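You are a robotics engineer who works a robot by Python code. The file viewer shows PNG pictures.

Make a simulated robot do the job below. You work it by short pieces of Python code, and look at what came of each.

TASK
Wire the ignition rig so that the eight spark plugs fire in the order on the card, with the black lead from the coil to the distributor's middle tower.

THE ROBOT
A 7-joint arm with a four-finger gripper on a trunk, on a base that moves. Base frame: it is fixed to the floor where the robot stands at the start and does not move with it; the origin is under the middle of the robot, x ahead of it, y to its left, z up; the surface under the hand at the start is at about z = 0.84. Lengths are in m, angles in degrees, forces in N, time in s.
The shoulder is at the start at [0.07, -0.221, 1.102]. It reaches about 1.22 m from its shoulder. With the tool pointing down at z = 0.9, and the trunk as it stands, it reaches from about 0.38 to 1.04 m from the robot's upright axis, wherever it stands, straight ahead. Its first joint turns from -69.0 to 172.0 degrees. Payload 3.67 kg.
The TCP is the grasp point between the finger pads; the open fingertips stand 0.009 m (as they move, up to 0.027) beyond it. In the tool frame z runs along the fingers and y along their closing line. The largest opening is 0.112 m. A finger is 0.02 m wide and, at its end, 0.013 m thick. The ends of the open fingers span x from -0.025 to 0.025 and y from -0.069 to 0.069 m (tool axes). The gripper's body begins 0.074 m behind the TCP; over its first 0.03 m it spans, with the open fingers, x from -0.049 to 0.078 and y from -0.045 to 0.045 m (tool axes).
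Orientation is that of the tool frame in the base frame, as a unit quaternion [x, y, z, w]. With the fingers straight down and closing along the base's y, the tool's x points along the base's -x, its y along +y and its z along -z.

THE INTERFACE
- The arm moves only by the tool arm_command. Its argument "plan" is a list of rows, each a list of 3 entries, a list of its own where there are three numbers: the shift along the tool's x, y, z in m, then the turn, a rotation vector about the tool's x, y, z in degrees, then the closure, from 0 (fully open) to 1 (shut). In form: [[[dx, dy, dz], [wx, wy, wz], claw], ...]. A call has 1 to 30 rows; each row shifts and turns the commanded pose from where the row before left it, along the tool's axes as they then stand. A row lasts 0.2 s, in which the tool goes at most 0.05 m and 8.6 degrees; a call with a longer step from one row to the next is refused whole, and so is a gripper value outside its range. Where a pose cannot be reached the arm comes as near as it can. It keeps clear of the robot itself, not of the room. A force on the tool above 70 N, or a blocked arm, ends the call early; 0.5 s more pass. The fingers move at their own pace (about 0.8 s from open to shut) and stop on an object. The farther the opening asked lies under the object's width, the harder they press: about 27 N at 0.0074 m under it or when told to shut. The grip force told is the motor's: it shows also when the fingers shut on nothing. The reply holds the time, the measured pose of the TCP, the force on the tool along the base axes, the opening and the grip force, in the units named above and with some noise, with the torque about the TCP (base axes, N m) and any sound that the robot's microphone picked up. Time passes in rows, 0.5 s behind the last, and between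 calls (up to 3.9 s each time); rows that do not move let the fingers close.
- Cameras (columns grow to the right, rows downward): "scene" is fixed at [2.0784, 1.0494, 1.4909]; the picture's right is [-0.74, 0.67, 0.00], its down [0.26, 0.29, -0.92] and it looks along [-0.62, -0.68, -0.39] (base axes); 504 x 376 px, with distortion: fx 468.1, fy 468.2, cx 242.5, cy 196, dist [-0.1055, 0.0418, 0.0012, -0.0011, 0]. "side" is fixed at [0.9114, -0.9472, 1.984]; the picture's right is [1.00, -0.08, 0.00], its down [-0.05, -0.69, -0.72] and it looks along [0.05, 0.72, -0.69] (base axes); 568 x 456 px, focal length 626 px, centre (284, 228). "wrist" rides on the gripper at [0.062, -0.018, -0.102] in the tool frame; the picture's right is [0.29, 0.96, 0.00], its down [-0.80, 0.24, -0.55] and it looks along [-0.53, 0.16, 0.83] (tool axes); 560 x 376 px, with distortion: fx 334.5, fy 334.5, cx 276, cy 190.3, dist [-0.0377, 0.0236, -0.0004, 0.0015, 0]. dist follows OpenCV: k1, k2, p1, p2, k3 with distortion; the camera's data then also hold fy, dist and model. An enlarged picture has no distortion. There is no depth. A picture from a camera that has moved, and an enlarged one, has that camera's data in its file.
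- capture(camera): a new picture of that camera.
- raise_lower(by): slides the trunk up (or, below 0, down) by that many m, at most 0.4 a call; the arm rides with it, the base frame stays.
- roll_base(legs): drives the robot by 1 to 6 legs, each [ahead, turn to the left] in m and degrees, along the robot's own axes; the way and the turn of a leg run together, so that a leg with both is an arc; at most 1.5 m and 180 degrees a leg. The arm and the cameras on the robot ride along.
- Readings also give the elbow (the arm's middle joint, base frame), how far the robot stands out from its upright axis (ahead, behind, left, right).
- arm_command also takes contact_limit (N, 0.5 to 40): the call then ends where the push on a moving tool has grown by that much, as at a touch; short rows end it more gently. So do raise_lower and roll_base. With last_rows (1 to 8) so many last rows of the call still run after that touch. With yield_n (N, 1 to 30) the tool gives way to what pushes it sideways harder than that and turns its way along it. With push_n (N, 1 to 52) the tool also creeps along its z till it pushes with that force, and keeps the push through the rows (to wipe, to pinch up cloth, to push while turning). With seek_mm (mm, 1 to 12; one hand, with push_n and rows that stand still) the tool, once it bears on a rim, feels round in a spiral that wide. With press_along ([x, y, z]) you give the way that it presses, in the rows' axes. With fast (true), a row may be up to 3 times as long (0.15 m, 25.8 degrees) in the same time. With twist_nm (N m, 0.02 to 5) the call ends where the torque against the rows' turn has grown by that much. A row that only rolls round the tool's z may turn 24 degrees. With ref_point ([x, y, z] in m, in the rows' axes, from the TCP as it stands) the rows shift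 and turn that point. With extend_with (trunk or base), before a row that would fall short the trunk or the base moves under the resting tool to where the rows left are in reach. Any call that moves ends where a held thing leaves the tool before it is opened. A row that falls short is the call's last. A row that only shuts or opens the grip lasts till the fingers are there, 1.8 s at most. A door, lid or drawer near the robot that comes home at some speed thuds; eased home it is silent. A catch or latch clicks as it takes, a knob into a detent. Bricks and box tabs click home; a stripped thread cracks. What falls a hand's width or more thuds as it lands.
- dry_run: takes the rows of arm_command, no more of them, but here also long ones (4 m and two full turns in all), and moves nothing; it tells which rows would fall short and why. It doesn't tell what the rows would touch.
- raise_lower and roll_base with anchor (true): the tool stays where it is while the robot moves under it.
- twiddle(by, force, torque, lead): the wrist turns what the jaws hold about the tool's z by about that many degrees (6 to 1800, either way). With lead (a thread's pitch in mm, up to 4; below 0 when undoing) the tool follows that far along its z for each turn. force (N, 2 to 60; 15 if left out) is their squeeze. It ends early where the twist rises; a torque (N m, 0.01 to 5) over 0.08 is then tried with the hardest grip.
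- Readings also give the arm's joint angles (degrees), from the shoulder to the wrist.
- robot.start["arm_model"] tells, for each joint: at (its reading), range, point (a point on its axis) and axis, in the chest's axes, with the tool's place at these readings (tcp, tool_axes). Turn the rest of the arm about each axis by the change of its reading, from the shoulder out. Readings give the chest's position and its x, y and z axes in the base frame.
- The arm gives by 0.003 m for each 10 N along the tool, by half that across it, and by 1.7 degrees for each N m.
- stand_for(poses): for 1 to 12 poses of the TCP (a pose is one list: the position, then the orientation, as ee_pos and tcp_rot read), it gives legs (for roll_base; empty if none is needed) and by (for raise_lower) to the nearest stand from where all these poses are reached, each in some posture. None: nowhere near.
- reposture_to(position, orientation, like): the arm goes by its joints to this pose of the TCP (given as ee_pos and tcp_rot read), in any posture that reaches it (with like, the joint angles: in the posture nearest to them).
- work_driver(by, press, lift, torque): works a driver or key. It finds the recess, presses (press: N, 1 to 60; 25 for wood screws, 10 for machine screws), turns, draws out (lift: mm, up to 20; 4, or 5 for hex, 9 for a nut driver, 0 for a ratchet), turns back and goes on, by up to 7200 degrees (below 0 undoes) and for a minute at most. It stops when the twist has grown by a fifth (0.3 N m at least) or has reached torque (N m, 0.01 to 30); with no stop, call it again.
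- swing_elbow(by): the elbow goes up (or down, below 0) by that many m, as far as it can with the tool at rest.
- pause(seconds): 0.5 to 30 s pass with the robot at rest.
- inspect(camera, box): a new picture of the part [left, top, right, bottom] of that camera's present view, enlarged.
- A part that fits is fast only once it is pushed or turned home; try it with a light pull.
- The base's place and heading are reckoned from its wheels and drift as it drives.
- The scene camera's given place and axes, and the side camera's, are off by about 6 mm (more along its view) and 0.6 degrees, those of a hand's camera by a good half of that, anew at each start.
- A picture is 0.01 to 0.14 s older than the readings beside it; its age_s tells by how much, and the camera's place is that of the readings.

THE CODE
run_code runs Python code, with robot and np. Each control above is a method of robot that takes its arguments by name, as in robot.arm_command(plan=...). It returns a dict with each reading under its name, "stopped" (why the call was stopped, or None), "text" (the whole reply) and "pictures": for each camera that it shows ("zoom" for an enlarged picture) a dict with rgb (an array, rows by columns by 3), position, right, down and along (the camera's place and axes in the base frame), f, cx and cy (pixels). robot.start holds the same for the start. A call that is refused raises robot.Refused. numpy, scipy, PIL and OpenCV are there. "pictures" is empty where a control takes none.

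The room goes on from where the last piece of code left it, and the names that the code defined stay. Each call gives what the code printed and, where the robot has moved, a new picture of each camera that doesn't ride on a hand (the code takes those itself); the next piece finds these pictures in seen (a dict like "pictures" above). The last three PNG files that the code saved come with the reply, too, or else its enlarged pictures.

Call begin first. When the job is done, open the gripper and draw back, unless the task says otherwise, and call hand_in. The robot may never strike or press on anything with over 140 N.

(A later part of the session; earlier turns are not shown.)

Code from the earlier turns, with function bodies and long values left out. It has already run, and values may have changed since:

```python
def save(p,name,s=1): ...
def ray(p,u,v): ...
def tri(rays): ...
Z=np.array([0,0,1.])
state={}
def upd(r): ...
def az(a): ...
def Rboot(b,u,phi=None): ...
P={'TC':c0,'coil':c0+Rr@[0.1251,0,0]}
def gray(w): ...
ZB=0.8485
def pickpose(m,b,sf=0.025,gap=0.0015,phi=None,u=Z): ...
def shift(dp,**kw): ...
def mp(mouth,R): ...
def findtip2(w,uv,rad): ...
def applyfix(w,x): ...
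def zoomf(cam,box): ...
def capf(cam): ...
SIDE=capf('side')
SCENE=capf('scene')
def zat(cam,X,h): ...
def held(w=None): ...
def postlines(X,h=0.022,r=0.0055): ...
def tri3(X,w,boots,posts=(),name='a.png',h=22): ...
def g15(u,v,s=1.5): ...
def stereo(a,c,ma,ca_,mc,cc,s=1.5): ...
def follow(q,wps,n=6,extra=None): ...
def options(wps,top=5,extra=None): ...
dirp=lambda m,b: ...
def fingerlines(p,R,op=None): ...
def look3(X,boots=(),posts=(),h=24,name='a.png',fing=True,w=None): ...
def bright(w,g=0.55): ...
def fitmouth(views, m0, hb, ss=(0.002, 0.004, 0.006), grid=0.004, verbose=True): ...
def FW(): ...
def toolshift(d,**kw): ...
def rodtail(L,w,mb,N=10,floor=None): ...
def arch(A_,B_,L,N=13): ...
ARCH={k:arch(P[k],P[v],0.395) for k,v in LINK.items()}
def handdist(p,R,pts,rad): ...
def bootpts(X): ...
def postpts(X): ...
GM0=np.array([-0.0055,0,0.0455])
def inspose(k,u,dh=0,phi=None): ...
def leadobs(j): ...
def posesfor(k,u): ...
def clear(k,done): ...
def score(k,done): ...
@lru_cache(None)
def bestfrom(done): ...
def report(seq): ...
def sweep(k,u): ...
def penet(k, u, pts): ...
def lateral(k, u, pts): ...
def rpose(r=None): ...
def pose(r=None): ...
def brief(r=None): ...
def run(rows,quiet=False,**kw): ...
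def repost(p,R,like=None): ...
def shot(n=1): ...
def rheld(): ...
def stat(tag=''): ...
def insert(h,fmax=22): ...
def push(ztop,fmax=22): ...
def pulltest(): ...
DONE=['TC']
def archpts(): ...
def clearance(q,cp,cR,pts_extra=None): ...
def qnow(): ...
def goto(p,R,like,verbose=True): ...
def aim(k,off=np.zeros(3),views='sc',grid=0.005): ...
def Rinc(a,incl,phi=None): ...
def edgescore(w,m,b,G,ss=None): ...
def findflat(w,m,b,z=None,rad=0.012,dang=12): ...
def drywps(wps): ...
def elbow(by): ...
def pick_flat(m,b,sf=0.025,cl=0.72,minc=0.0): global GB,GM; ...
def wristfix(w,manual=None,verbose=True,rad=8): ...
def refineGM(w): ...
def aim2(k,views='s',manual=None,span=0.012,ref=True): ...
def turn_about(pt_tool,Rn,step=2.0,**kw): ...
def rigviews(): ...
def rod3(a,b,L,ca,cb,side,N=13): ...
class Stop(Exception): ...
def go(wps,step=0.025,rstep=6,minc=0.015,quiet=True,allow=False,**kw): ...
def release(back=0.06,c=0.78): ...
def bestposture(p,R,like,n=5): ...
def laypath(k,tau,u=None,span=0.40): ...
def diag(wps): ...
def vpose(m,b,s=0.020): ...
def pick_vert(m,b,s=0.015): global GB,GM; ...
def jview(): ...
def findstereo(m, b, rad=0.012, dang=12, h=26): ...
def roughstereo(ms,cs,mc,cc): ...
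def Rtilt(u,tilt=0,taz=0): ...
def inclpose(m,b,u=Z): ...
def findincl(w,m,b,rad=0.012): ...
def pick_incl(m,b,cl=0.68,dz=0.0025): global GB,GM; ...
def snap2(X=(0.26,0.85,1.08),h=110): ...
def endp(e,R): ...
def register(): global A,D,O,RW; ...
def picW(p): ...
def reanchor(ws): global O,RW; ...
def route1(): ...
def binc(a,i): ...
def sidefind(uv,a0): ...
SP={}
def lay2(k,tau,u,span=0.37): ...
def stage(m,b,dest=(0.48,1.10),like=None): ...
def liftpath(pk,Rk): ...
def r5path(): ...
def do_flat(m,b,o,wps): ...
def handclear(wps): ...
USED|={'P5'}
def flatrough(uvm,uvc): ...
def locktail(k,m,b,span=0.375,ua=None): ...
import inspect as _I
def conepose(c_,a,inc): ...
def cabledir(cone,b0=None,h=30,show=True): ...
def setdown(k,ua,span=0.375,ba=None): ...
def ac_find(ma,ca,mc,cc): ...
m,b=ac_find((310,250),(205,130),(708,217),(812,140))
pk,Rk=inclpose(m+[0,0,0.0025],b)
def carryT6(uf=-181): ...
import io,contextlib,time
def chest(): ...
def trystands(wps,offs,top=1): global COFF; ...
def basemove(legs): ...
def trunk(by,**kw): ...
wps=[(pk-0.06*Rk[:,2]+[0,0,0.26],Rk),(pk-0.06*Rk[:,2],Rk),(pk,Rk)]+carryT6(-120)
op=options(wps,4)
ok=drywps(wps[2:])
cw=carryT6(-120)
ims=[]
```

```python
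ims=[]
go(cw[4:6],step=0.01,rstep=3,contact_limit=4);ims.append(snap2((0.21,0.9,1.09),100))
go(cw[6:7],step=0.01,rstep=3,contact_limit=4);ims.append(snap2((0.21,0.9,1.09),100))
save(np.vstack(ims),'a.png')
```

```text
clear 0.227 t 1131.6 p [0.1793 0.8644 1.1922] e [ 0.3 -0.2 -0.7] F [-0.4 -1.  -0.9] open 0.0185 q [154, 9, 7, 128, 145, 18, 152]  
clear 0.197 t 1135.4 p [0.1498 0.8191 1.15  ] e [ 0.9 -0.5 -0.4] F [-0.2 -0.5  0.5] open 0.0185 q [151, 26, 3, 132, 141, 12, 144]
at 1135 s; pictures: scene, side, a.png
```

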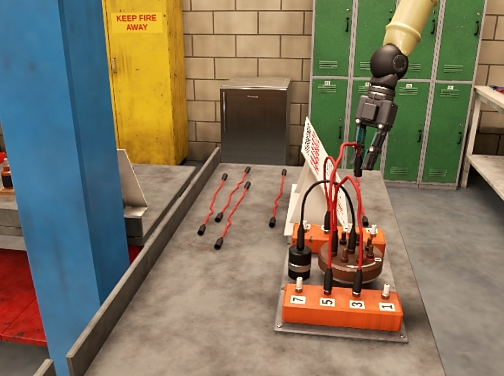

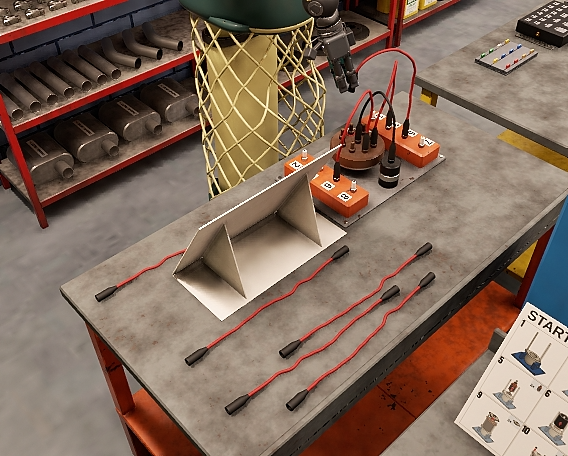

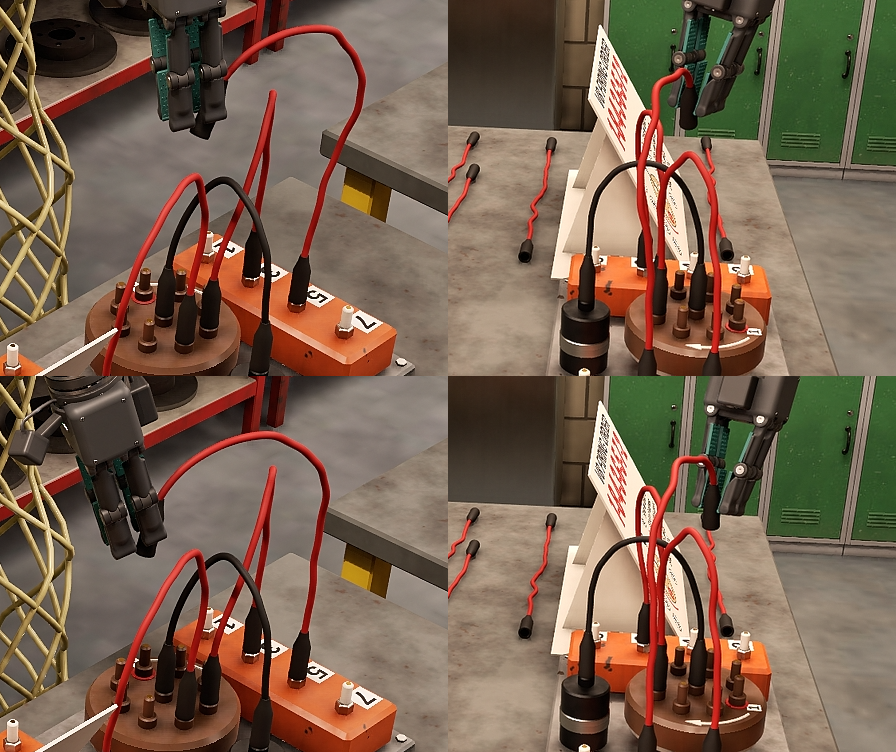

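```python
go(cw[7:9],step=0.008,rstep=3,contact_limit=4)
save(snap2((0.21,0.9,1.06),90),'b.png')
d=aim2('T6','s',span=0.012);print(d)
```

```text
clear 0.101 t 1142.2 p [0.1702 0.8109 1.0245] e [-0.1  1.5 -0.5] F [-0.5 -0.4 -0.9] open 0.0185 q [134, 39, 7, 126, 136, 2, 137]  
wrist fix mm [ 2.4  0.7 -2.1] {'T6': [-0.2, -0.0], 'T7': [0.2, -0.1], 'T8': [0.2, 0.4], 'P1': [-0.4, -0.5]}
in-hand shift along, side mm -0.4 -1.0 score 0.96
wrist-only mm [ 3.3  0.5 28.2] | joint [ 1.2 -0.6 29.7] adj [-2.5  1.5  0. ] score 0.35
[ 0.0012 -0.0006  0.0297]
at 1143 s; pictures: scene, side, b.png, a.png
```

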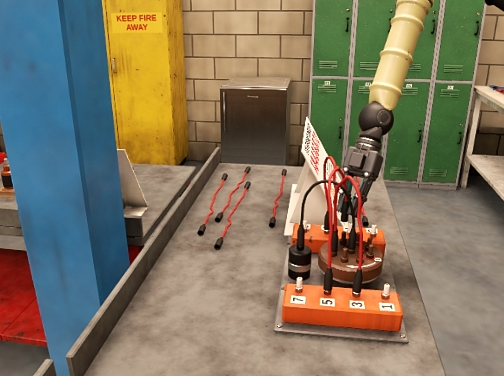

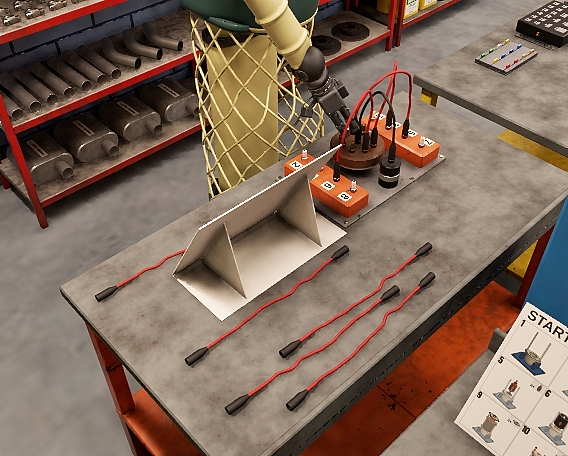

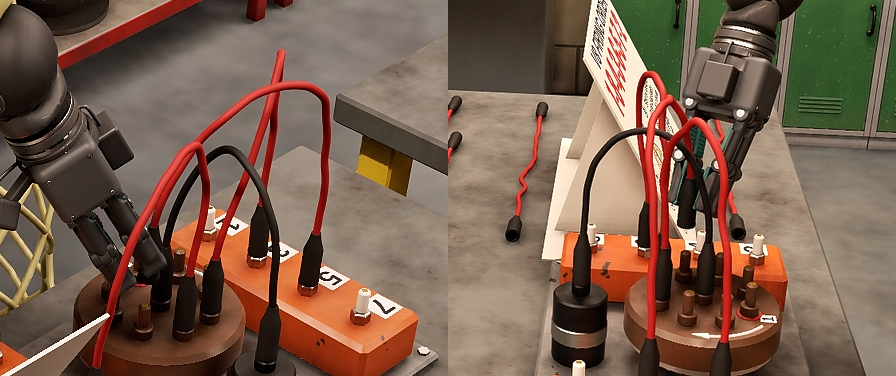

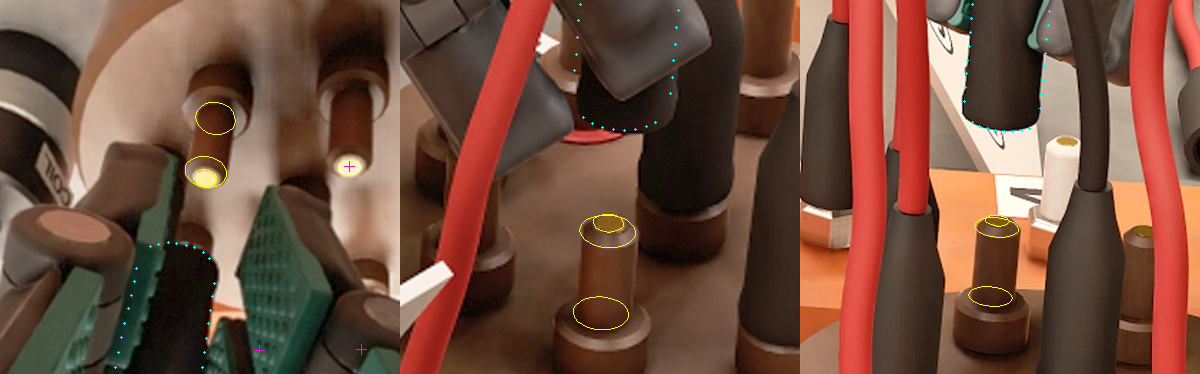

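```python
r=shift([-d[0],-d[1],0.008-d[2]],step=0.004,contact_limit=3,quiet=True);print(r['stopped'])
d=aim2('T6','sc',span=0.008);print(d)
```

```text
None
wrist fix mm [ 3.1  1.1 -2. ] {'T1': [-0.2, -0.2], 'T6': [-0.1, 0.2], 'T7': [0.2, -0.0]}
in-hand shift along, side mm -0.4 -0.8 score 1.29
wrist-only mm [2.7 1.6 6.5] | joint [ 1.3 -1.6  8.5] adj [-4.   0.  -0.5] score 0.92
[ 0.0013 -0.0016  0.0085]
at 1145 s; pictures: scene, side, a.png
```

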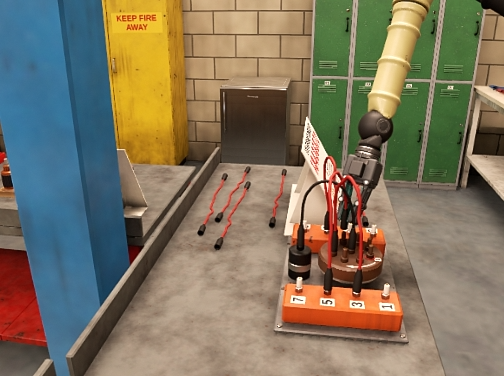

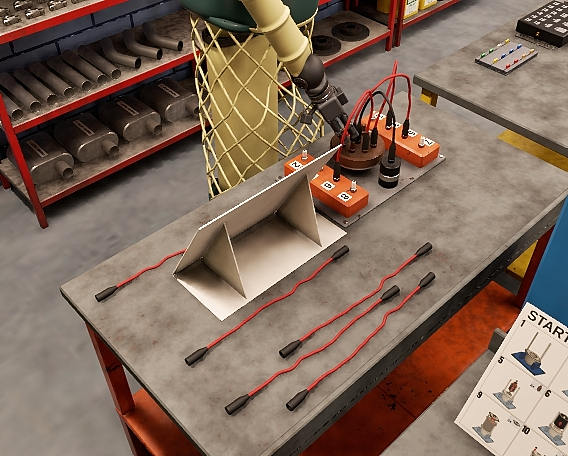

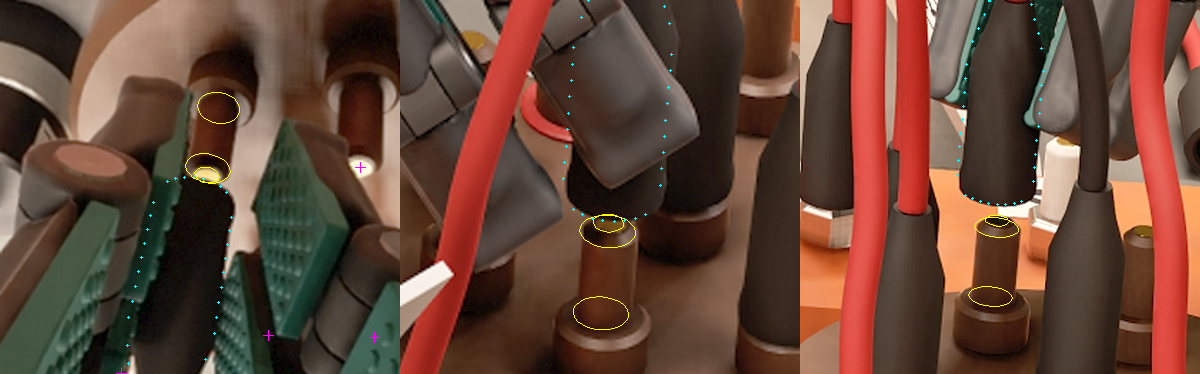

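```python
shift([-d[0],-d[1]*0.8,0],quiet=True)
ok=insert(d[2])
if ok: print('holds',pulltest())
save(snap2(P['T6']+[0,0,0.02],40),'a.png')
```

```text
entry mouth [0.1819 0.8335 0.9545] F [ 0.1 -0.6 -0.3] open 0.0185  
heard snap
6:0,-0,0 7:-1,-1,1 8:1,-2,2 10:-1,-2,3 12:0,-1,4 13:1,-2,3 15:1,-1,3 15:1,-5,6 18:-1,-3,9 17:-1,-5,12 21:-1,-6,10 20:-1,-5,10 SNAP
pull [(-0.1, 4.0), (-0.1, 2.1), (0.0, -2.2), (-0.0, -8.9)]
holds True
at 1158 s; pictures: scene, side, a.png
```

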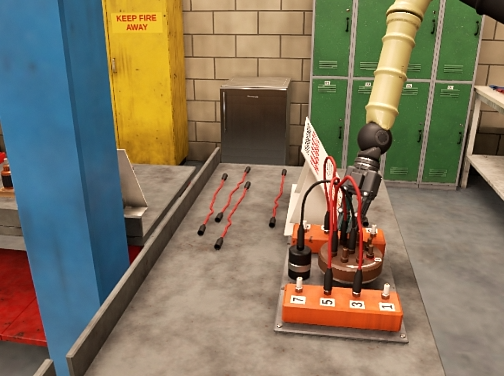

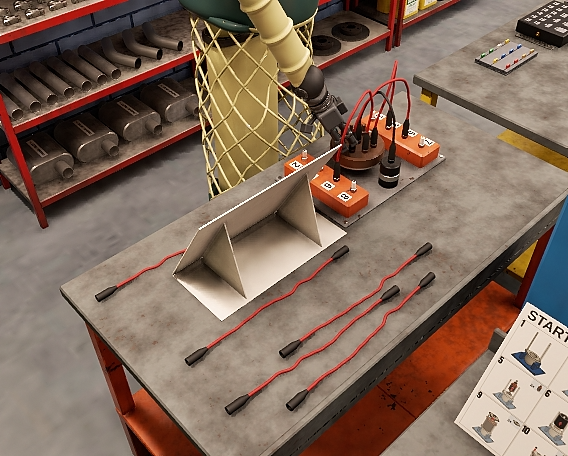

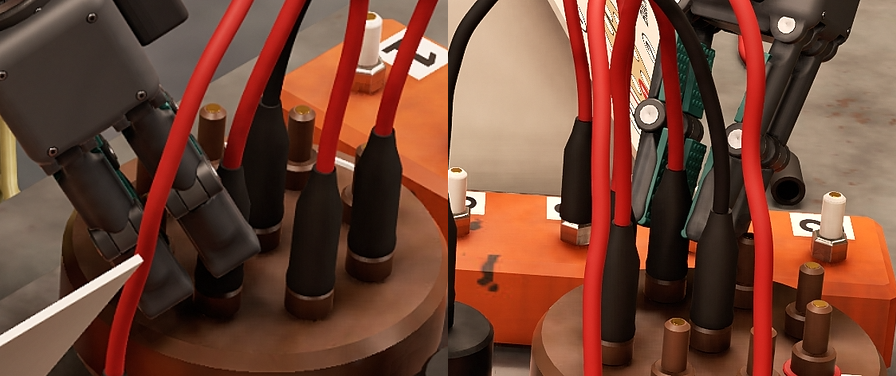

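```python
release(0.06,0.78)
USED|={'T6'};DONE.append('T6')
save(snap2((0.19,0.88,1.05),90),'a.png')
print(ARCH.keys())
```

```text
open mouth [0.1819 0.8342 0.937 ] F [0.1 0.1 0.2] open 0.0242  
back mouth [0.1672 0.8094 0.9889] F [-0.7  0.8  0.2] open 0.0242  
dict_keys(['T1', 'T2', 'T3', 'T4', 'T5', 'T6', 'T7', 'T8', 'TC'])
at 1163 s; pictures: scene, side, a.png
```

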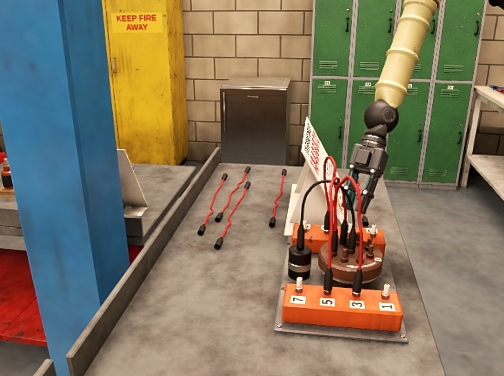

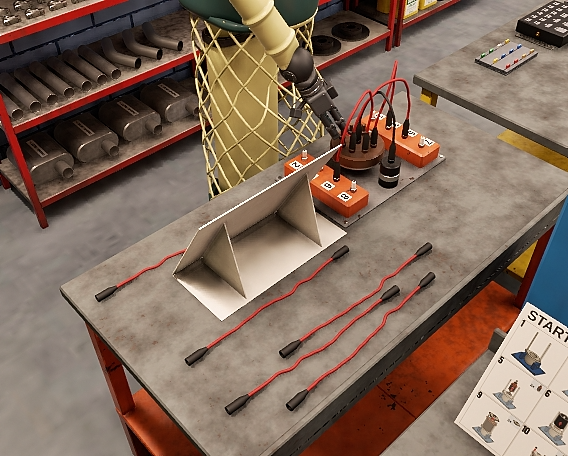

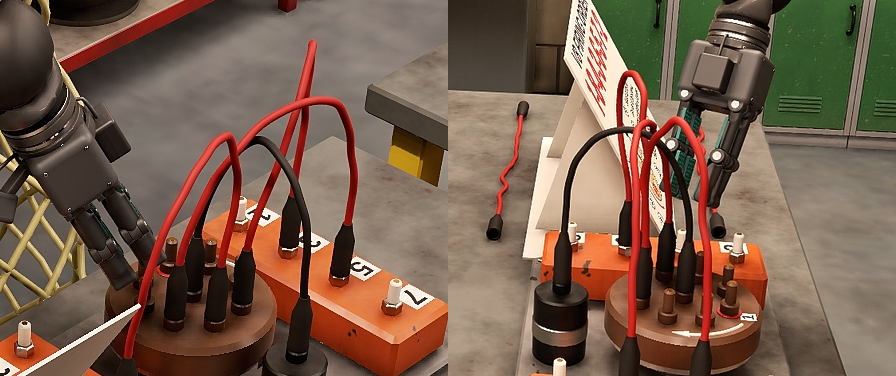

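```python
p,R=pose()
wp=[(p+[-0.01,-0.02,0.08],R),(p+[0.0,-0.02,0.24],Rboot(-Z,az(-120),12))]
print(handclear(wp),drywps(wp))
go(wp,step=0.012,contact_limit=3)
print(SP)
```

```text
hand to arches mm [19, 39]
dry: 3 every row is in reach
[19, 39] True
clear 0.205 t 1173.3 p [0.1524 0.7648 1.2676] e [-0.6 -0.5  2. ] F [ 0.7 -0.1  0.1] open 0.0242 q [164, 33, 4, 126, 143, 38, 141]  
{'r6': (array([0.4235, 0.8651, 0.8485]), array([-0.014 ,  0.9999,  0.    ])), 'r5': (array([0.5281, 0.7555, 0.8485]), array([0.0184, 0.9998, 0.    ])), 'r4': (array([0.5954, 0.6768, 0.8485]), array([-0.0405,  0.9992,  0.    ])), 'r3': (array([0.5619, 0.5801, 0.8485]), array([0.0374, 0.9993, 0.    ])), 'r2': (array([0.3862, 0.594 , 0.8485]), array([-0.0046,  1.    ,  0.    ]))}
at 1173 s; pictures: scene, side
```

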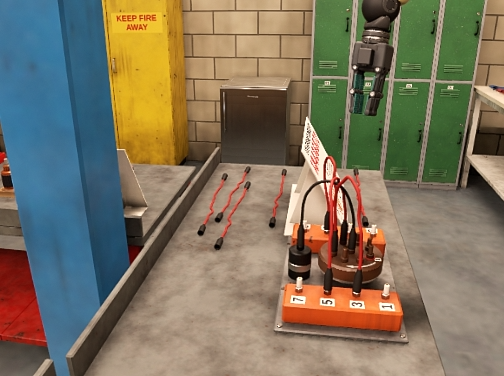

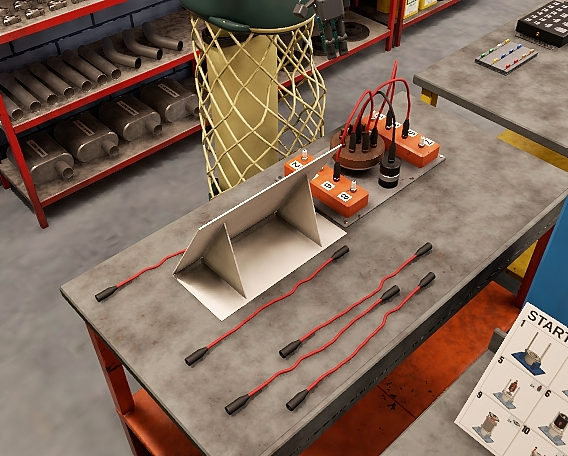

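```python
GM=GM0.copy();GB=np.array([0.5,0,0.866])
def plan_new(m,b,k,tau,u,span=0.36,uyaw=None):
    pk,Rk=pickpose(m,b);a0=np.degrees(np.arctan2(b[1],b[0]))
    top=pk-b*0.17+Z*0.46
    w=[(pk+[0,0,0.42],Rk),(pk,Rk),(pk-b*0.05+Z*0.15,Rk),(pk-b*0.14+Z*0.3,Rk),(top,Rk)]
    M=np.array([0.42,0.93,1.28]);w+=[mp(M,Rinc(a0,45)),mp(M,Rtilt(a0))]
    u0=tau+180
    n=max(1,int(abs(u0-a0)/50))
    for s in np.linspace(0,1,n+1)[1:]: w.append(mp(M,Rtilt(a0+(u0-a0)*s)))
    return w+lay2(k,tau,u,span)+[inspose(k,u)]
for name,(m_,b_,tau,u) in {'new':(np.array([0.49,0.72,ZB]),az(-90),-55-360,110-360),'newccw':(np.array([0.49,0.72,ZB]),az(-90),-55,110),'old':(np.array([0.47,1.10,ZB]),az(90),-55,110)}.items():
    wps=plan_new(m_,b_,'P7',tau,u);print(name);res=trystands(wps,[(0,0,0),(0.05,0,0),(0.08,0,0),(0,0,-0.1)],2)
print(handclear(wps[-6:]))
```

```text
new
(0, 0, 0) [(0.042, 3, [126, -8, 1, 70, -58, -76, -58]), (0.037, 3, [125, -2, 10, 70, -67, -82, -56])]
(0.05, 0, 0) [(0.076, 3, [131, -12, -3, 80, -53, -70, -56]), (0.059, 8, [126, 12, 29, 80, -85, -95, -47])]
(0.08, 0, 0) [(0.086, 3, [133, -4, 8, 86, -65, -77, -48]), (0.079, 3, [131, 7, 21, 86, -78, -88, -45])]
(0, 0, -0.1) [(0.041, 3, [131, -6, 4, 67, -59, -82, -64]), (0.04, 3, [131, -11, -5, 67, -51, -77, -68])]
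newccw
(0, 0, 0) [(0.039, 3, [125, -14, -9, 70, 132, 71, 117]), (0.037, 3, [125, -3, 9, 70, 113, 82, 124])]
(0.05, 0, 0) [(0.057, 3, [131, -12, -3, 80, 126, 71, 124]), (0.045, 4, [130, -2, 9, 80, 113, 79, 129])]
(0.08, 0, 0) [(0.059, 3, [134, -13, -2, 86, 126, 69, 127]), (0.048, 5, [133, -2, 9, 86, 113, 78, 132])]
(0, 0, -0.1) []
old
(0, 0, 0) [(0.033, 3, [127, 5, 11, 75, 55, -65, 61]), (0.018, 3, [125, 12, 22, 75, 42, -59, 68])]
(0.05, 0, 0) [(0.063, 3, [132, 7, 11, 85, 56, -62, 57]), (0.051, 3, [130, 15, 22, 85, 43, -55, 64])]
(0.08, 0, 0) [(0.079, 3, [134, 8, 12, 90, 57, -60, 55]), (0.068, 3, [132, 16, 22, 90, 44, -52, 62])]
(0, 0, -0.1) [(0.027, 3, [133, 4, 10, 73, 55, -69, 68]), (0.012, 3, [131, 12, 22, 73, 41, -63, 75])]
hand to arches mm [71, 66, 53, 36, 18, 13]
[71, 66, 53, 36, 18, 13]
at 1173 s; pictures: none, as the robot has not moved
```

```python
go([(pose()[0]+[0.1,0.08,0.03],pose()[1])])
basemove([[0.08,0]])
mbA=stage(*SP['r5'],dest=(0.47,1.20))
```

```text
clear 0.237 t 1175.6 p [0.254  0.8456 1.2955] e [ 0.8  0.2 -0.1] F [ 0.1 -0.5  0.1] open 0.0242 q [154, 28, 18, 113, 147, 45, 146]  
None [-0.353  1.073  1.366]
t 1177.3 p [0.3322 0.8444 1.2975] e [0. 0. 0.] F [-0.4  0.2  0.7] open 0.0242 q [154, 28, 18, 113, 147, 45, 146]  
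0.08 23 [120.  32.  49.  71. 122.  78. -64.] -> [ 93.  -0.  46.  68. 113.  52. -32.]
0.079 23 [120.  32.  49.  71. -58. -78. 116.] -> [ 93.  -0.  47.  68. -67. -52. 148.]
joint path clearance 0.141 zmin 1.267 q [120.  32.  49.  71. 122.  78. -64.]
t 1184.9 p [0.5571 0.7652 1.2681] e [-0.6 -0.3  0.6] F [0.3 0.  0.4] open 0.0336 q [120, 32, 49, 71, 122, 78, -63]  
clear 0.117 t 1188.2 p [0.5281 0.7357 0.9269] e [ 0.3  0.2 -0.5] F [ 0.5 -0.4 -0.1] open 0.0336 q [99, 33, 44, 72, 114, 55, -61]  
flat boot [0.5188 0.7557 0.8485] az 87.8 score 0.35
clear 0.089 t 1190.8 p [0.5187 0.7425 0.8875] e [0.3 1.4 0. ] F [ 0.2  1.  -0.5] open 0.0336 q [97, 33, 44, 72, 112, 53, -59]  
flat boot [0.5202 0.7557 0.8485] az 87.2 score 0.42
t 1193.6 p [0.5189 0.741  0.8677] e [-0.5  0.3 -0. ] F [-0.  -0.4  1.2] open 0.0336 q [95, 32, 44, 71, 112, 52, -59]  stopped in row 6: the force on the tool changed by as much as was asked; the commanded pose now lies on the row's line, as far along as the tool got
tip z 0.8407
open 0.0184
clear 0.128 t 1203.7 p [0.4694 1.1852 0.8738] e [-0.5  0.1 -1.4] F [-0.6 -0.1 -0.1] open 0.0184 q [93, 1, 49, 68, 111, 54, -31]  
t 1205.4 p [0.4706 1.1833 0.8678] e [ 0.7 -1.7  0. ] F [0.5 0.4 0.2] open 0.0184 q [92, 1, 49, 68, 111, 53, -31]  stopped in row 6: the force on the tool changed by as much as was asked; the commanded pose now lies on the row's line, as far along as the tool got
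clear 0.147 t 1208.6 p [0.4715 1.1835 0.9099] e [ 1.3 -1.2  0.9] F [-0.1 -0.9 -0.1] open 0.0315 q [95, 2, 50, 70, 111, 55, -31]  
flat boot [0.4702 1.1994 0.8485] az 89.7 score 0.44
clear 0.323 t 1211.8 p [0.4522 1.1837 1.2101] e [ 1.6 -0.8  0.9] F [0.1 0.  0.4] open 0.0315 q [116, 8, 59, 80, 121, 70, -31]
at 1212 s; pictures: scene, side
```

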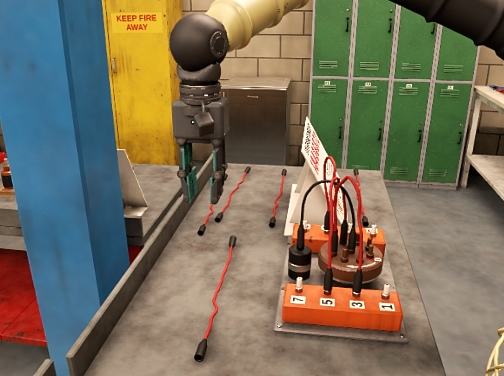

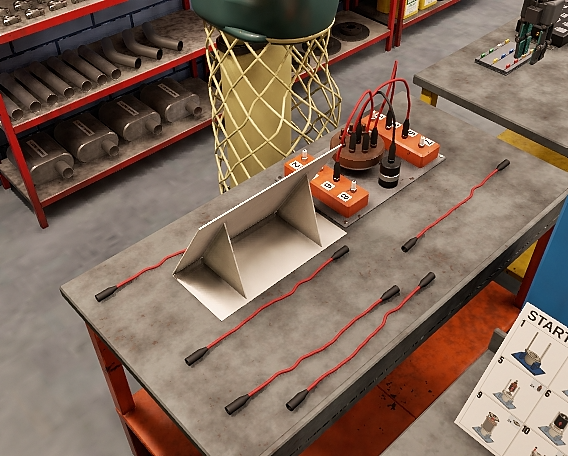

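```python
m,b=flatrough((404,250),(416,238));print(m,b)
GM=GM0.copy();GB=np.array([0.5,0,0.866])
for tau,u in ((-55-360,85-360),(-50-360,100-360)):
    wps=plan_new(m,b,'P7',tau,u);op=options(wps,4)
handclear(wps[-6:])
cb=cabledir(m-b*0.052-[0,0,0.0025],b)
```

```text
flat boot [0.4921 0.6975 0.846 ] az -85.8 score 0.35
[0.4921 0.6975 0.8485] [ 0.0736 -0.9973  0.    ]
0.078 3 [135.  -7.   2.  89. -63. -68. -52.] -> [120. -20.  19. 100. -46. -46. 162.]
0.075 3 [134.   3.  13.  89. -75. -78. -48.] -> [120. -20.  19. 100. -46. -46. 162.]
0.072 3 [132.  10.  22.  89. -83. -87. -46.] -> [120. -20.  19. 100. -46. -46. 162.]
0.057 3 [ 123.   24.   42.   89. -100. -104.  -46.] -> [117. -13.  25. 100. -57. -53. 169.]
0.078 3 [135.  -7.   2.  89. -63. -68. -52.] -> [121. -20.  20. 104. -60. -43. 161.]
0.075 3 [134.   3.  13.  89. -75. -78. -48.] -> [121. -20.  20. 104. -60. -43. 161.]
0.072 3 [132.  10.  22.  89. -83. -87. -46.] -> [121. -20.  20. 104. -60. -43. 161.]
0.036 3 [ 123.   24.   42.   89. -100. -104.  -46.] -> [  87.   18.   67.  104. -105.  -97.  169.]
hand to arches mm [137, 74, 65, 49, 21, 20]
cable -> boot dir az -84.8 incl -4.4 kink 4.5
at 1212 s; pictures: a.png
```

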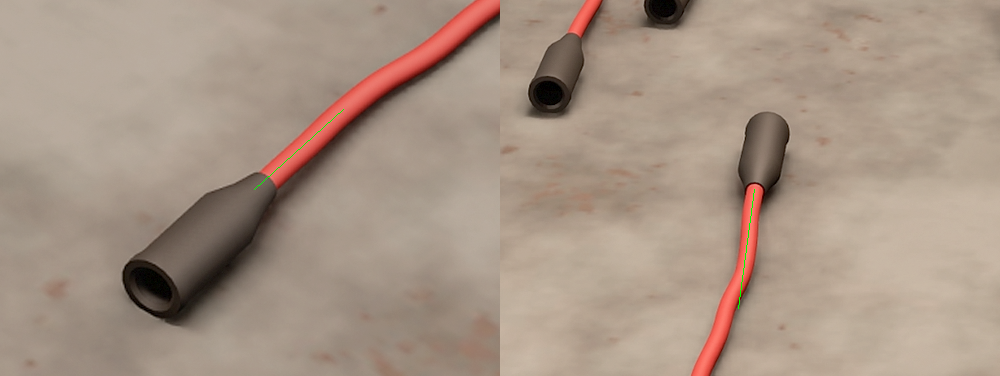

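```python
for tau,u in ((-55-360,100-360),(-55,100)):
    wps=plan_new(m,b,'P7',tau,u);op=options(wps,3)
    print(np.array(op[0][3]).astype(int))
```

```text
0.078 3 [135.  -7.   2.  89. -63. -68. -52.] -> [121. -20.  20. 104. -60. -43. 161.]
0.075 3 [134.   3.  13.  89. -75. -78. -48.] -> [121. -20.  20. 104. -60. -43. 161.]
0.072 3 [132.  10.  22.  89. -83. -87. -46.] -> [121. -20.  20. 104. -60. -43. 161.]
[[ 98 -10  -4  71 -69 -60 -31]
 [113 -12   0  82 -66 -64 -35]
 [126 -16   7  85 -59 -72 -42]
 [138 -15  11  84 -56 -80 -52]
 [144   8  26  94 -39 -65 -57]
 [135  36  38  94 -23 -58 -74]
 [157   7  10 116 -10 -14  -8]
 [155 -20   6 104 -21 -39  85]
 [152 -20   3 113 -27 -27  91]
 [142 -20   3 113 -43 -22 110]
 [138 -20   8 110 -45 -31 127]
 [133 -20  15 108 -48 -39 144]
 [128 -20  21 107 -54 -43 156]
 [121 -20  20 104 -60 -43 161]]
0.07 3 [135. -11.  -2.  89. 121.  65. 126.] -> [100.  11.  52. 104.  86.  82.  -8.]
0.07 3 [135. -17.  -9.  89. 129.  59. 122.] -> [100.  11.  52. 104.  86.  82.  -8.]
0.058 5 [135.  -1.   8.  89. 109.  74. 131.] -> [ 95.  14.  58. 104.  81.  88.  -9.]
[[ 97 -13  -9  71 116  57 147]
 [113 -16  -4  82 119  60 143]
 [127 -19   3  85 126  69 136]
 [138 -19   7  84 129  76 126]
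 [146   4  22  94 146  63 120]
 [137  34  34  94 161  57 103]
 [124  27  46  75 154  89  61]
 [120  18  52  70 136 105  18]
 [123  18  56  84 114 102 -21]
 [126  26  60 104  94  88 -57]
 [124  32  55 113  87  84 -52]
 [117  30  52 113  80  80 -46]
 [113  24  52 110  84  83 -32]
 [108  18  54 108  88  85 -18]
 [104  12  54 107  89  85 -10]
 [100  11  52 104  86  82  -8]]
at 1212 s; pictures: none, as the robot has not moved
```

```python
wps=plan_new(m,b,'P7',-55-360,100-360);op=options(wps,0)
do_flat(m,b,op[0],wps)
```

```text
joint path clearance 0.203 zmin 1.149 q [135.  -7.   2.  89. -63. -68. -52.]
t 1217.8 p [0.4897 0.7314 1.2954] e [ 0.3 -1.9 -0.3] F [-0.6  0.  -0.1] open 0.0315 q [136, -9, 0, 89, -61, -66, -52]  
clear 0.107 t 1221.8 p [0.4904 0.733  0.9354] e [ 0.7 -0.3 -0.2] F [ 0.6  0.9 -0.6] open 0.0315 q [104, -12, -6, 77, -66, -59, -33]  
dry: 23 every row is in reach
flat boot [0.4836 0.6993 0.8485] az -86.6 score 0.42
clear 0.086 t 1224.4 p [0.4826 0.7341 0.8959] e [ 0.8 -0.8  0.2] F [ 0.3 -0.5  0.6] open 0.0315 q [100, -12, -6, 75, -66, -58, -31]  
flat boot [0.4834 0.6994 0.8485] az -86.9 score 0.43
clear 0.082 t 1226.0 p [0.4809 0.7356 0.8835] e [-0.5  0.3 -0.9] F [-0.1  0.5 -0.1] open 0.0315 q [99, -11, -6, 73, -66, -60, -31]  
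flat boot [0.484  0.6983 0.8485] az -86.8 score 0.41
t 1228.9 p [0.4824 0.7344 0.8753] e [0.4 0.3 0. ] F [ 0.4 -0.7  1. ] open 0.0315 q [98, -11, -6, 72, -66, -59, -31]  stopped in row 6: the force on the tool changed by as much as was asked; the commanded pose now lies on the row's line, as far along as the tool got
flat boot [0.4839 0.6995 0.8491] az -86.7 score 0.42
corner z 0.8411 F 1.0 in tool [-0.0062 -0.      0.0436]
GM [-0.0056  0.      0.0447] open 0.018
at 1233 s; pictures: scene, side, a.png
```

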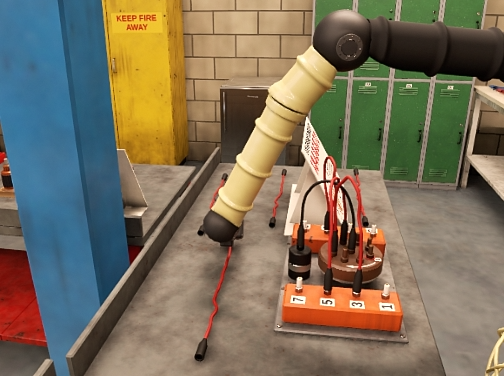

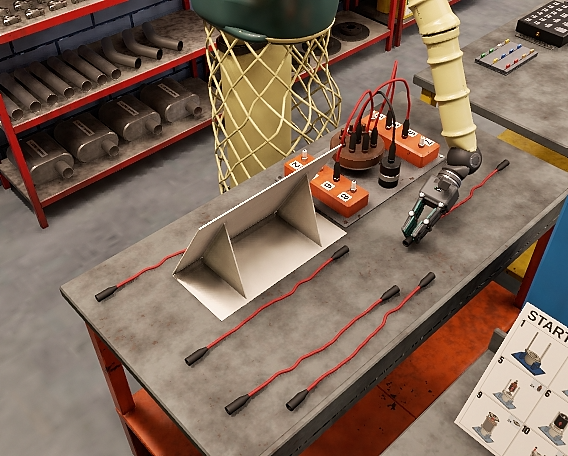

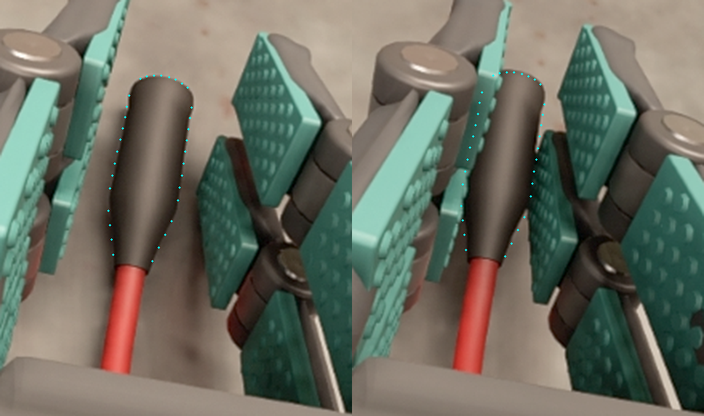

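```python
wps=plan_new(m,b,'P7',-55-360,100-360);ims=[]
go(wps[2:5],step=0.02,contact_limit=4);ims.append(snap2((0.45,0.98,1.1),170))
go(wps[5:7],step=0.02,rstep=4,contact_limit=4);upd(robot.pause(seconds=1));ims.append(snap2((0.45,0.98,1.1),170))
save(np.vstack(ims),'a.png')
```

```text
clear 0.335 t 1253.6 p [0.477  0.9028 1.337 ] e [ 0.  -0.   1.1] F [-0.4  0.2 -0.6] open 0.018 q [137, -12, 15, 84, -60, -82, -50]  
clear 0.311 t 1260.4 p [0.4225 0.9024 1.3158] e [ 0.4 -0.4 -0.1] F [-0.6 -0.1 -0.8] open 0.018 q [133, 38, 42, 94, -27, -59, -71]
at 1262 s; pictures: scene, side, a.png
```

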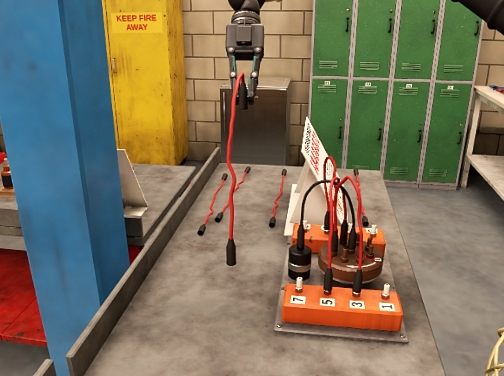

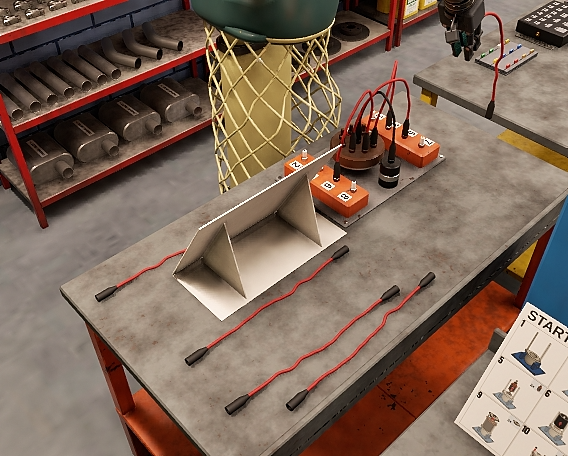

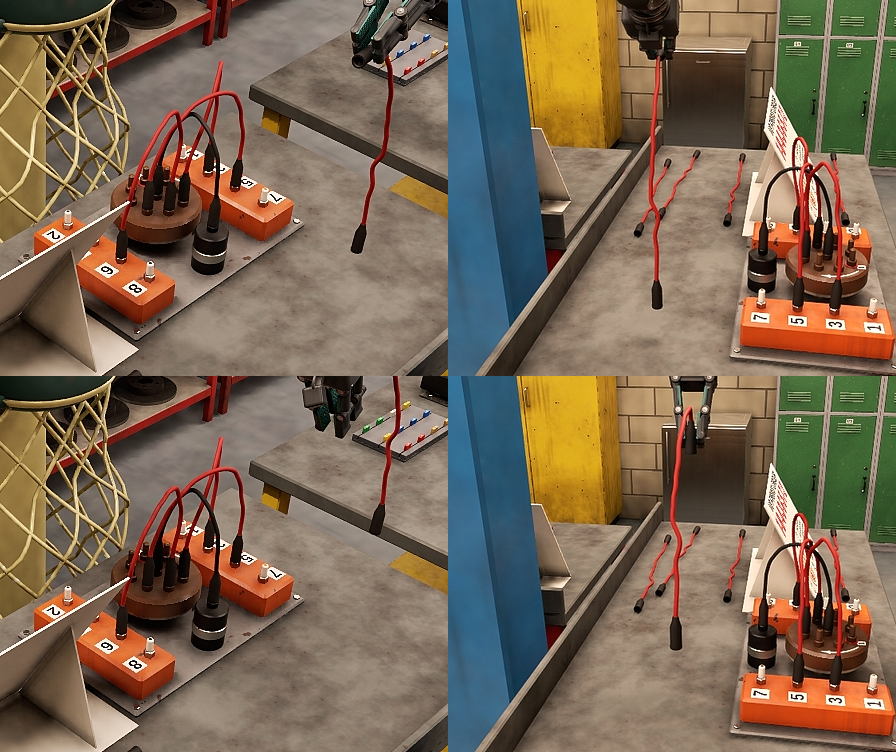

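```python
print(len(wps));ok=drywps(wps[7:])
if ok:
    go(wps[7:9],step=0.02,rstep=4,contact_limit=4);upd(robot.pause(seconds=1))
    print(drywps(wps[9:]))
    save(snap2((0.45,0.88,1.1),170),'a.png')
```

```text
15
dry: 12 every row is in reach
clear 0.337 t 1272.3 p [0.4043 0.9527 1.3144] e [-0.1  0.4 -1.2] F [ 0.5 -0.  -0.5] open 0.0185 q [149, 2, 25, 105, -57, -54, 112]  
dry: 6 every row is in reach
True
at 1274 s; pictures: scene, side, a.png
```

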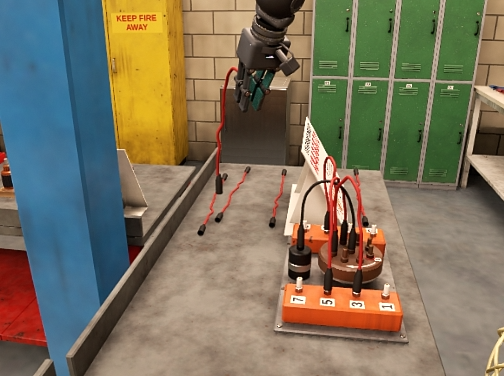

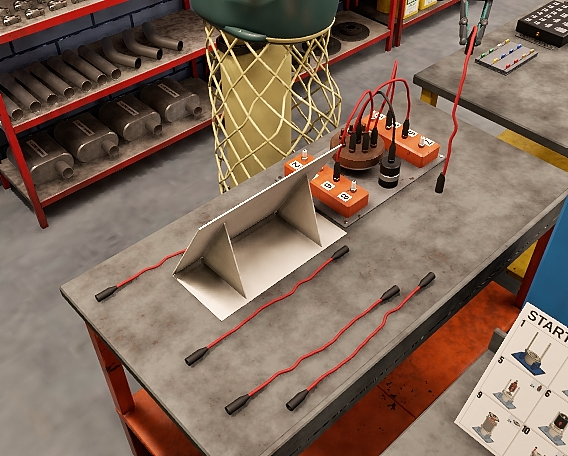

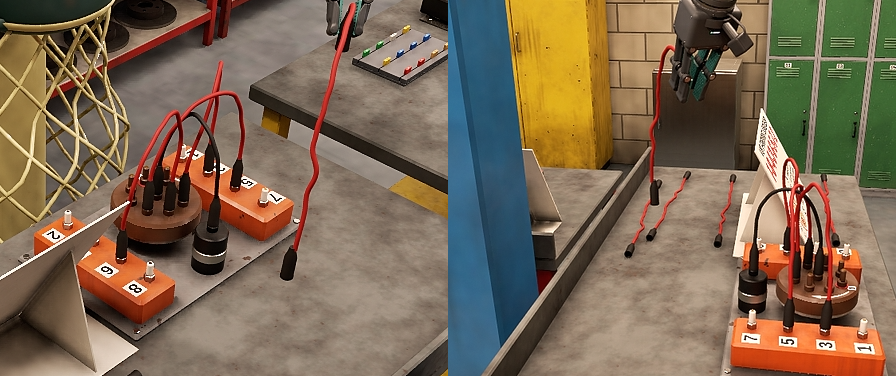

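```python
tl,e=tri([ray(SIDE,439,192),ray(SCENE,219,194)]);print(tl,e,tl-held()[0])
ims=[]
go(wps[9:11],step=0.012,rstep=3,contact_limit=4);ims.append(snap2((0.43,0.86,0.98),130))
go(wps[11:13],step=0.012,rstep=3,contact_limit=4);ims.append(snap2((0.43,0.86,0.98),130))
save(np.vstack(ims),'a.png')
```

```text
[0.5167 0.7646 1.0158] [0.000401229623868559, 0.00040122962386837874] [ 0.0967 -0.1654 -0.264 ]
clear 0.163 t 1283.6 p [0.3696 0.9043 1.1351] e [-0.7 -0.5 -0.8] F [-1.3  1.3 -1. ] open 0.0185 q [140, -5, 15, 113, -70, -36, 130]  
clear 0.137 t 1290.2 p [0.3153 1.0003 1.046 ] e [-1.3  0.9  0.1] F [-0.7  0.1 -0.8] open 0.0185 q [131, -15, 19, 108, -56, -43, 150]
at 1290 s; pictures: scene, side, a.png
```

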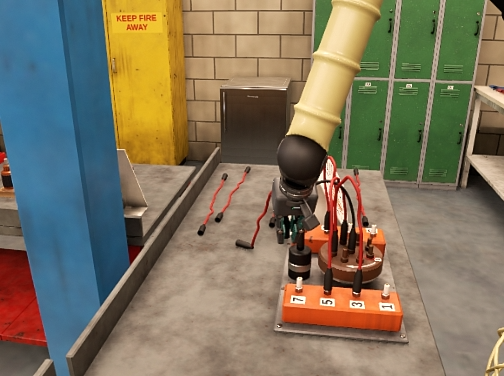

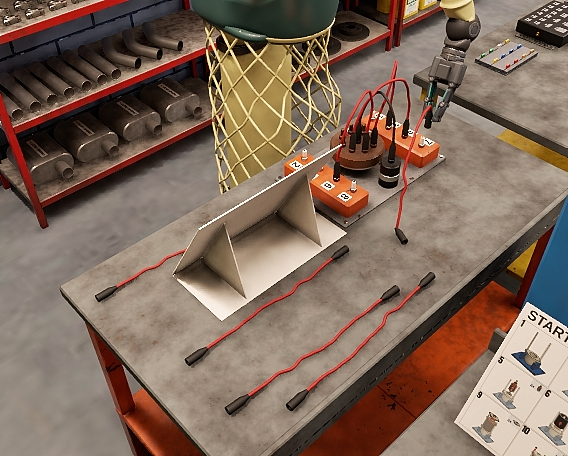

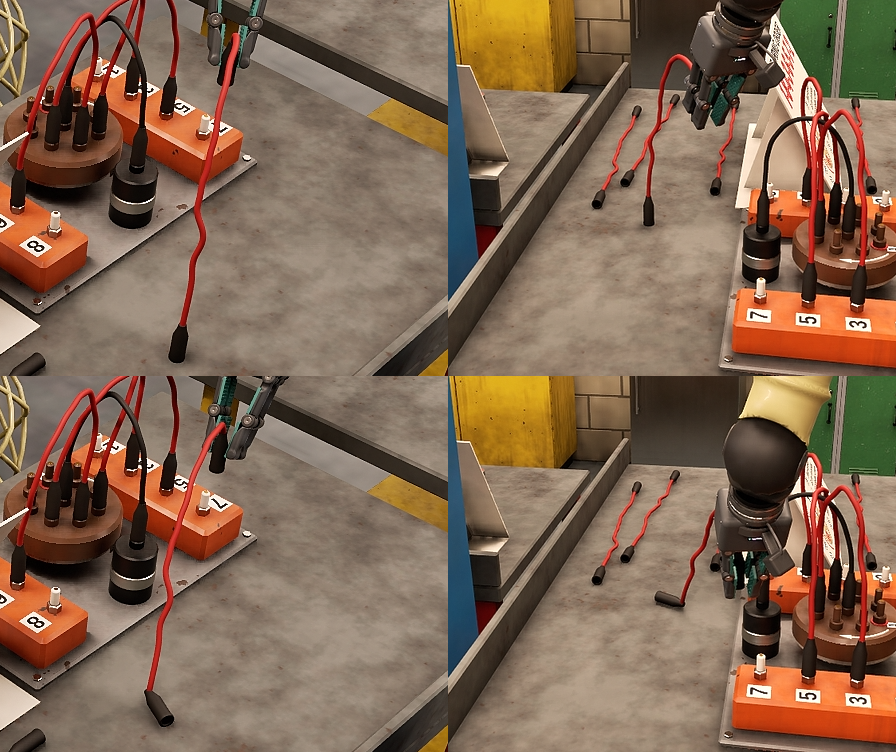

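```python
go(wps[13:14],step=0.008,rstep=3,contact_limit=4)
d=aim2('P7','sc',span=0.010);print(d)
```

```text
clear 0.135 t 1293.7 p [0.2831 1.0497 1.0036] e [-0.5  1.  -0.4] F [ 0.  -0.8 -0.6] open 0.0185 q [127, -18, 23, 107, -57, -45, 158]  
wrist fix mm [ 2.9  1.7 -0.9] {'P7': [0.0, -0.0]}
in-hand shift along, side mm 1.0 -0.6 score 1.05
wrist-only mm [ 2.2  1.8 33. ] | joint [ 2.8  3.2 33.9] adj [-1.5  1.   0. ] score 0.82
[0.0028 0.0032 0.0339]
at 1294 s; pictures: scene, side, a.png
```

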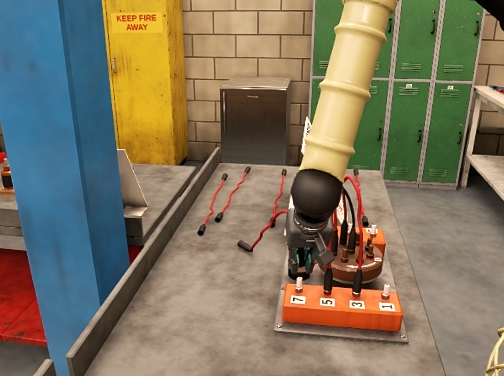

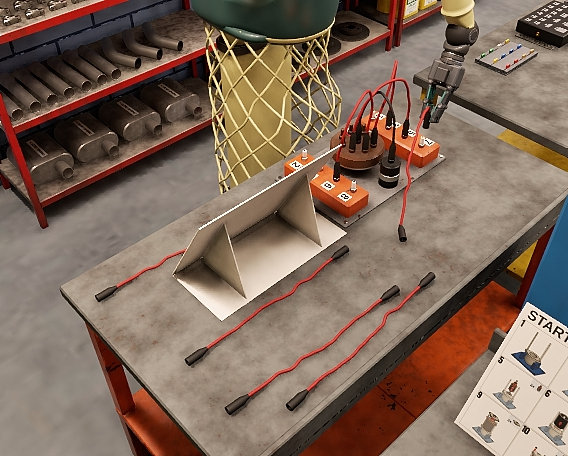

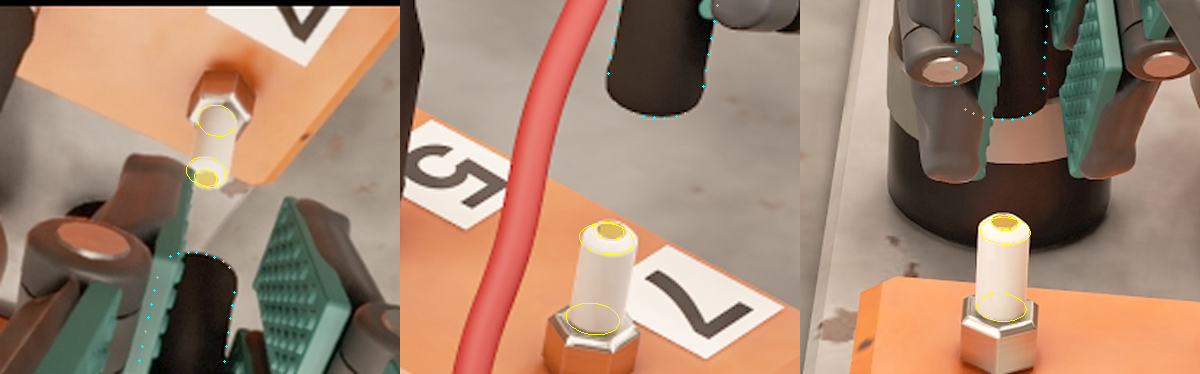

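```python
def seat(k,d,views='sc',tol=0.0025):
    r=shift([-d[0],-d[1],0.008-d[2]],step=0.004,contact_limit=3,quiet=True)
    if r['stopped']: raise Stop(r['stopped'])
    d=aim2(k,views,span=0.007)
    if np.linalg.norm(d[:2])>tol: print('off',d);return d
    shift([-d[0],-d[1],0],quiet=True)
    ok=insert(d[2])
    if ok: print('holds',pulltest())
    save(snap2(P[k]+[0,0,0.02],40),'b.png');return d
d=seat('P7',d)
```

```text
no tips
in-hand shift along, side mm 1.4 -0.8 score 0.84
wrist-only mm [-3.8 -3.1  7.5] | joint [-2.5 -0.1  7. ] adj [-2.  2. -2.] score 0.36
off [-0.0025 -0.0001  0.007 ]
at 1297 s; pictures: scene, side, a.png
```

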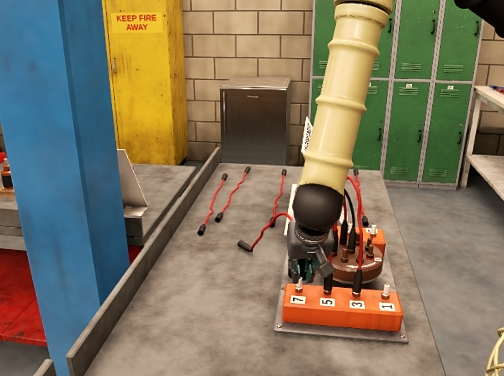

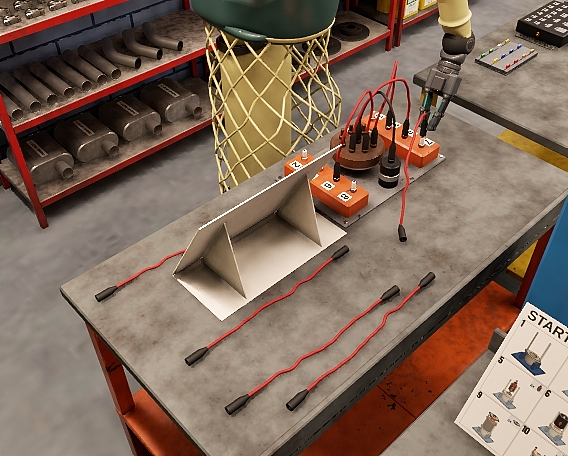

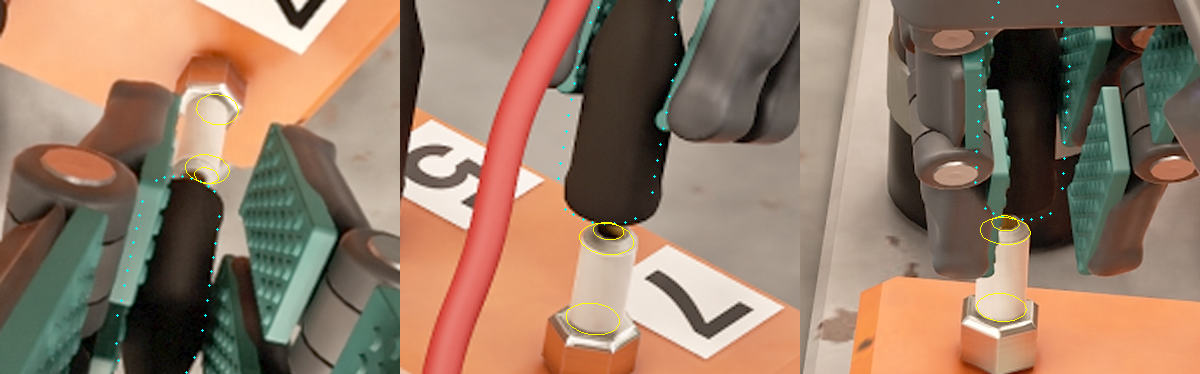

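```python
src=_I.getsource(aim2).replace("if dw is None: dw=np.zeros(3)","if dw is None: dw=state.get('dw',np.zeros(3))\n    state['dw']=dw")
import linecache
def redefine(src,name):
    fn='<'+name+str(time.time())+'>';linecache.cache[fn]=(len(src),None,src.splitlines(True),fn);exec(compile(src,fn,'exec'),globals())
redefine(src,'aim2')
state['dw']=np.array([0.0029,0.0017,-0.0009])
d=aim2('P7','sc',span=0.007);print(d)
```

```text
no tips
in-hand shift along, side mm 1.4 -0.8 score 0.85
wrist-only mm [-0.9 -1.4  6.6] | joint [-0.7 -0.5  7.9] adj [-1.5  0.5  0.5] score 0.71
[-0.0007 -0.0005  0.0079]
at 1297 s; pictures: scene, side, a.png
```

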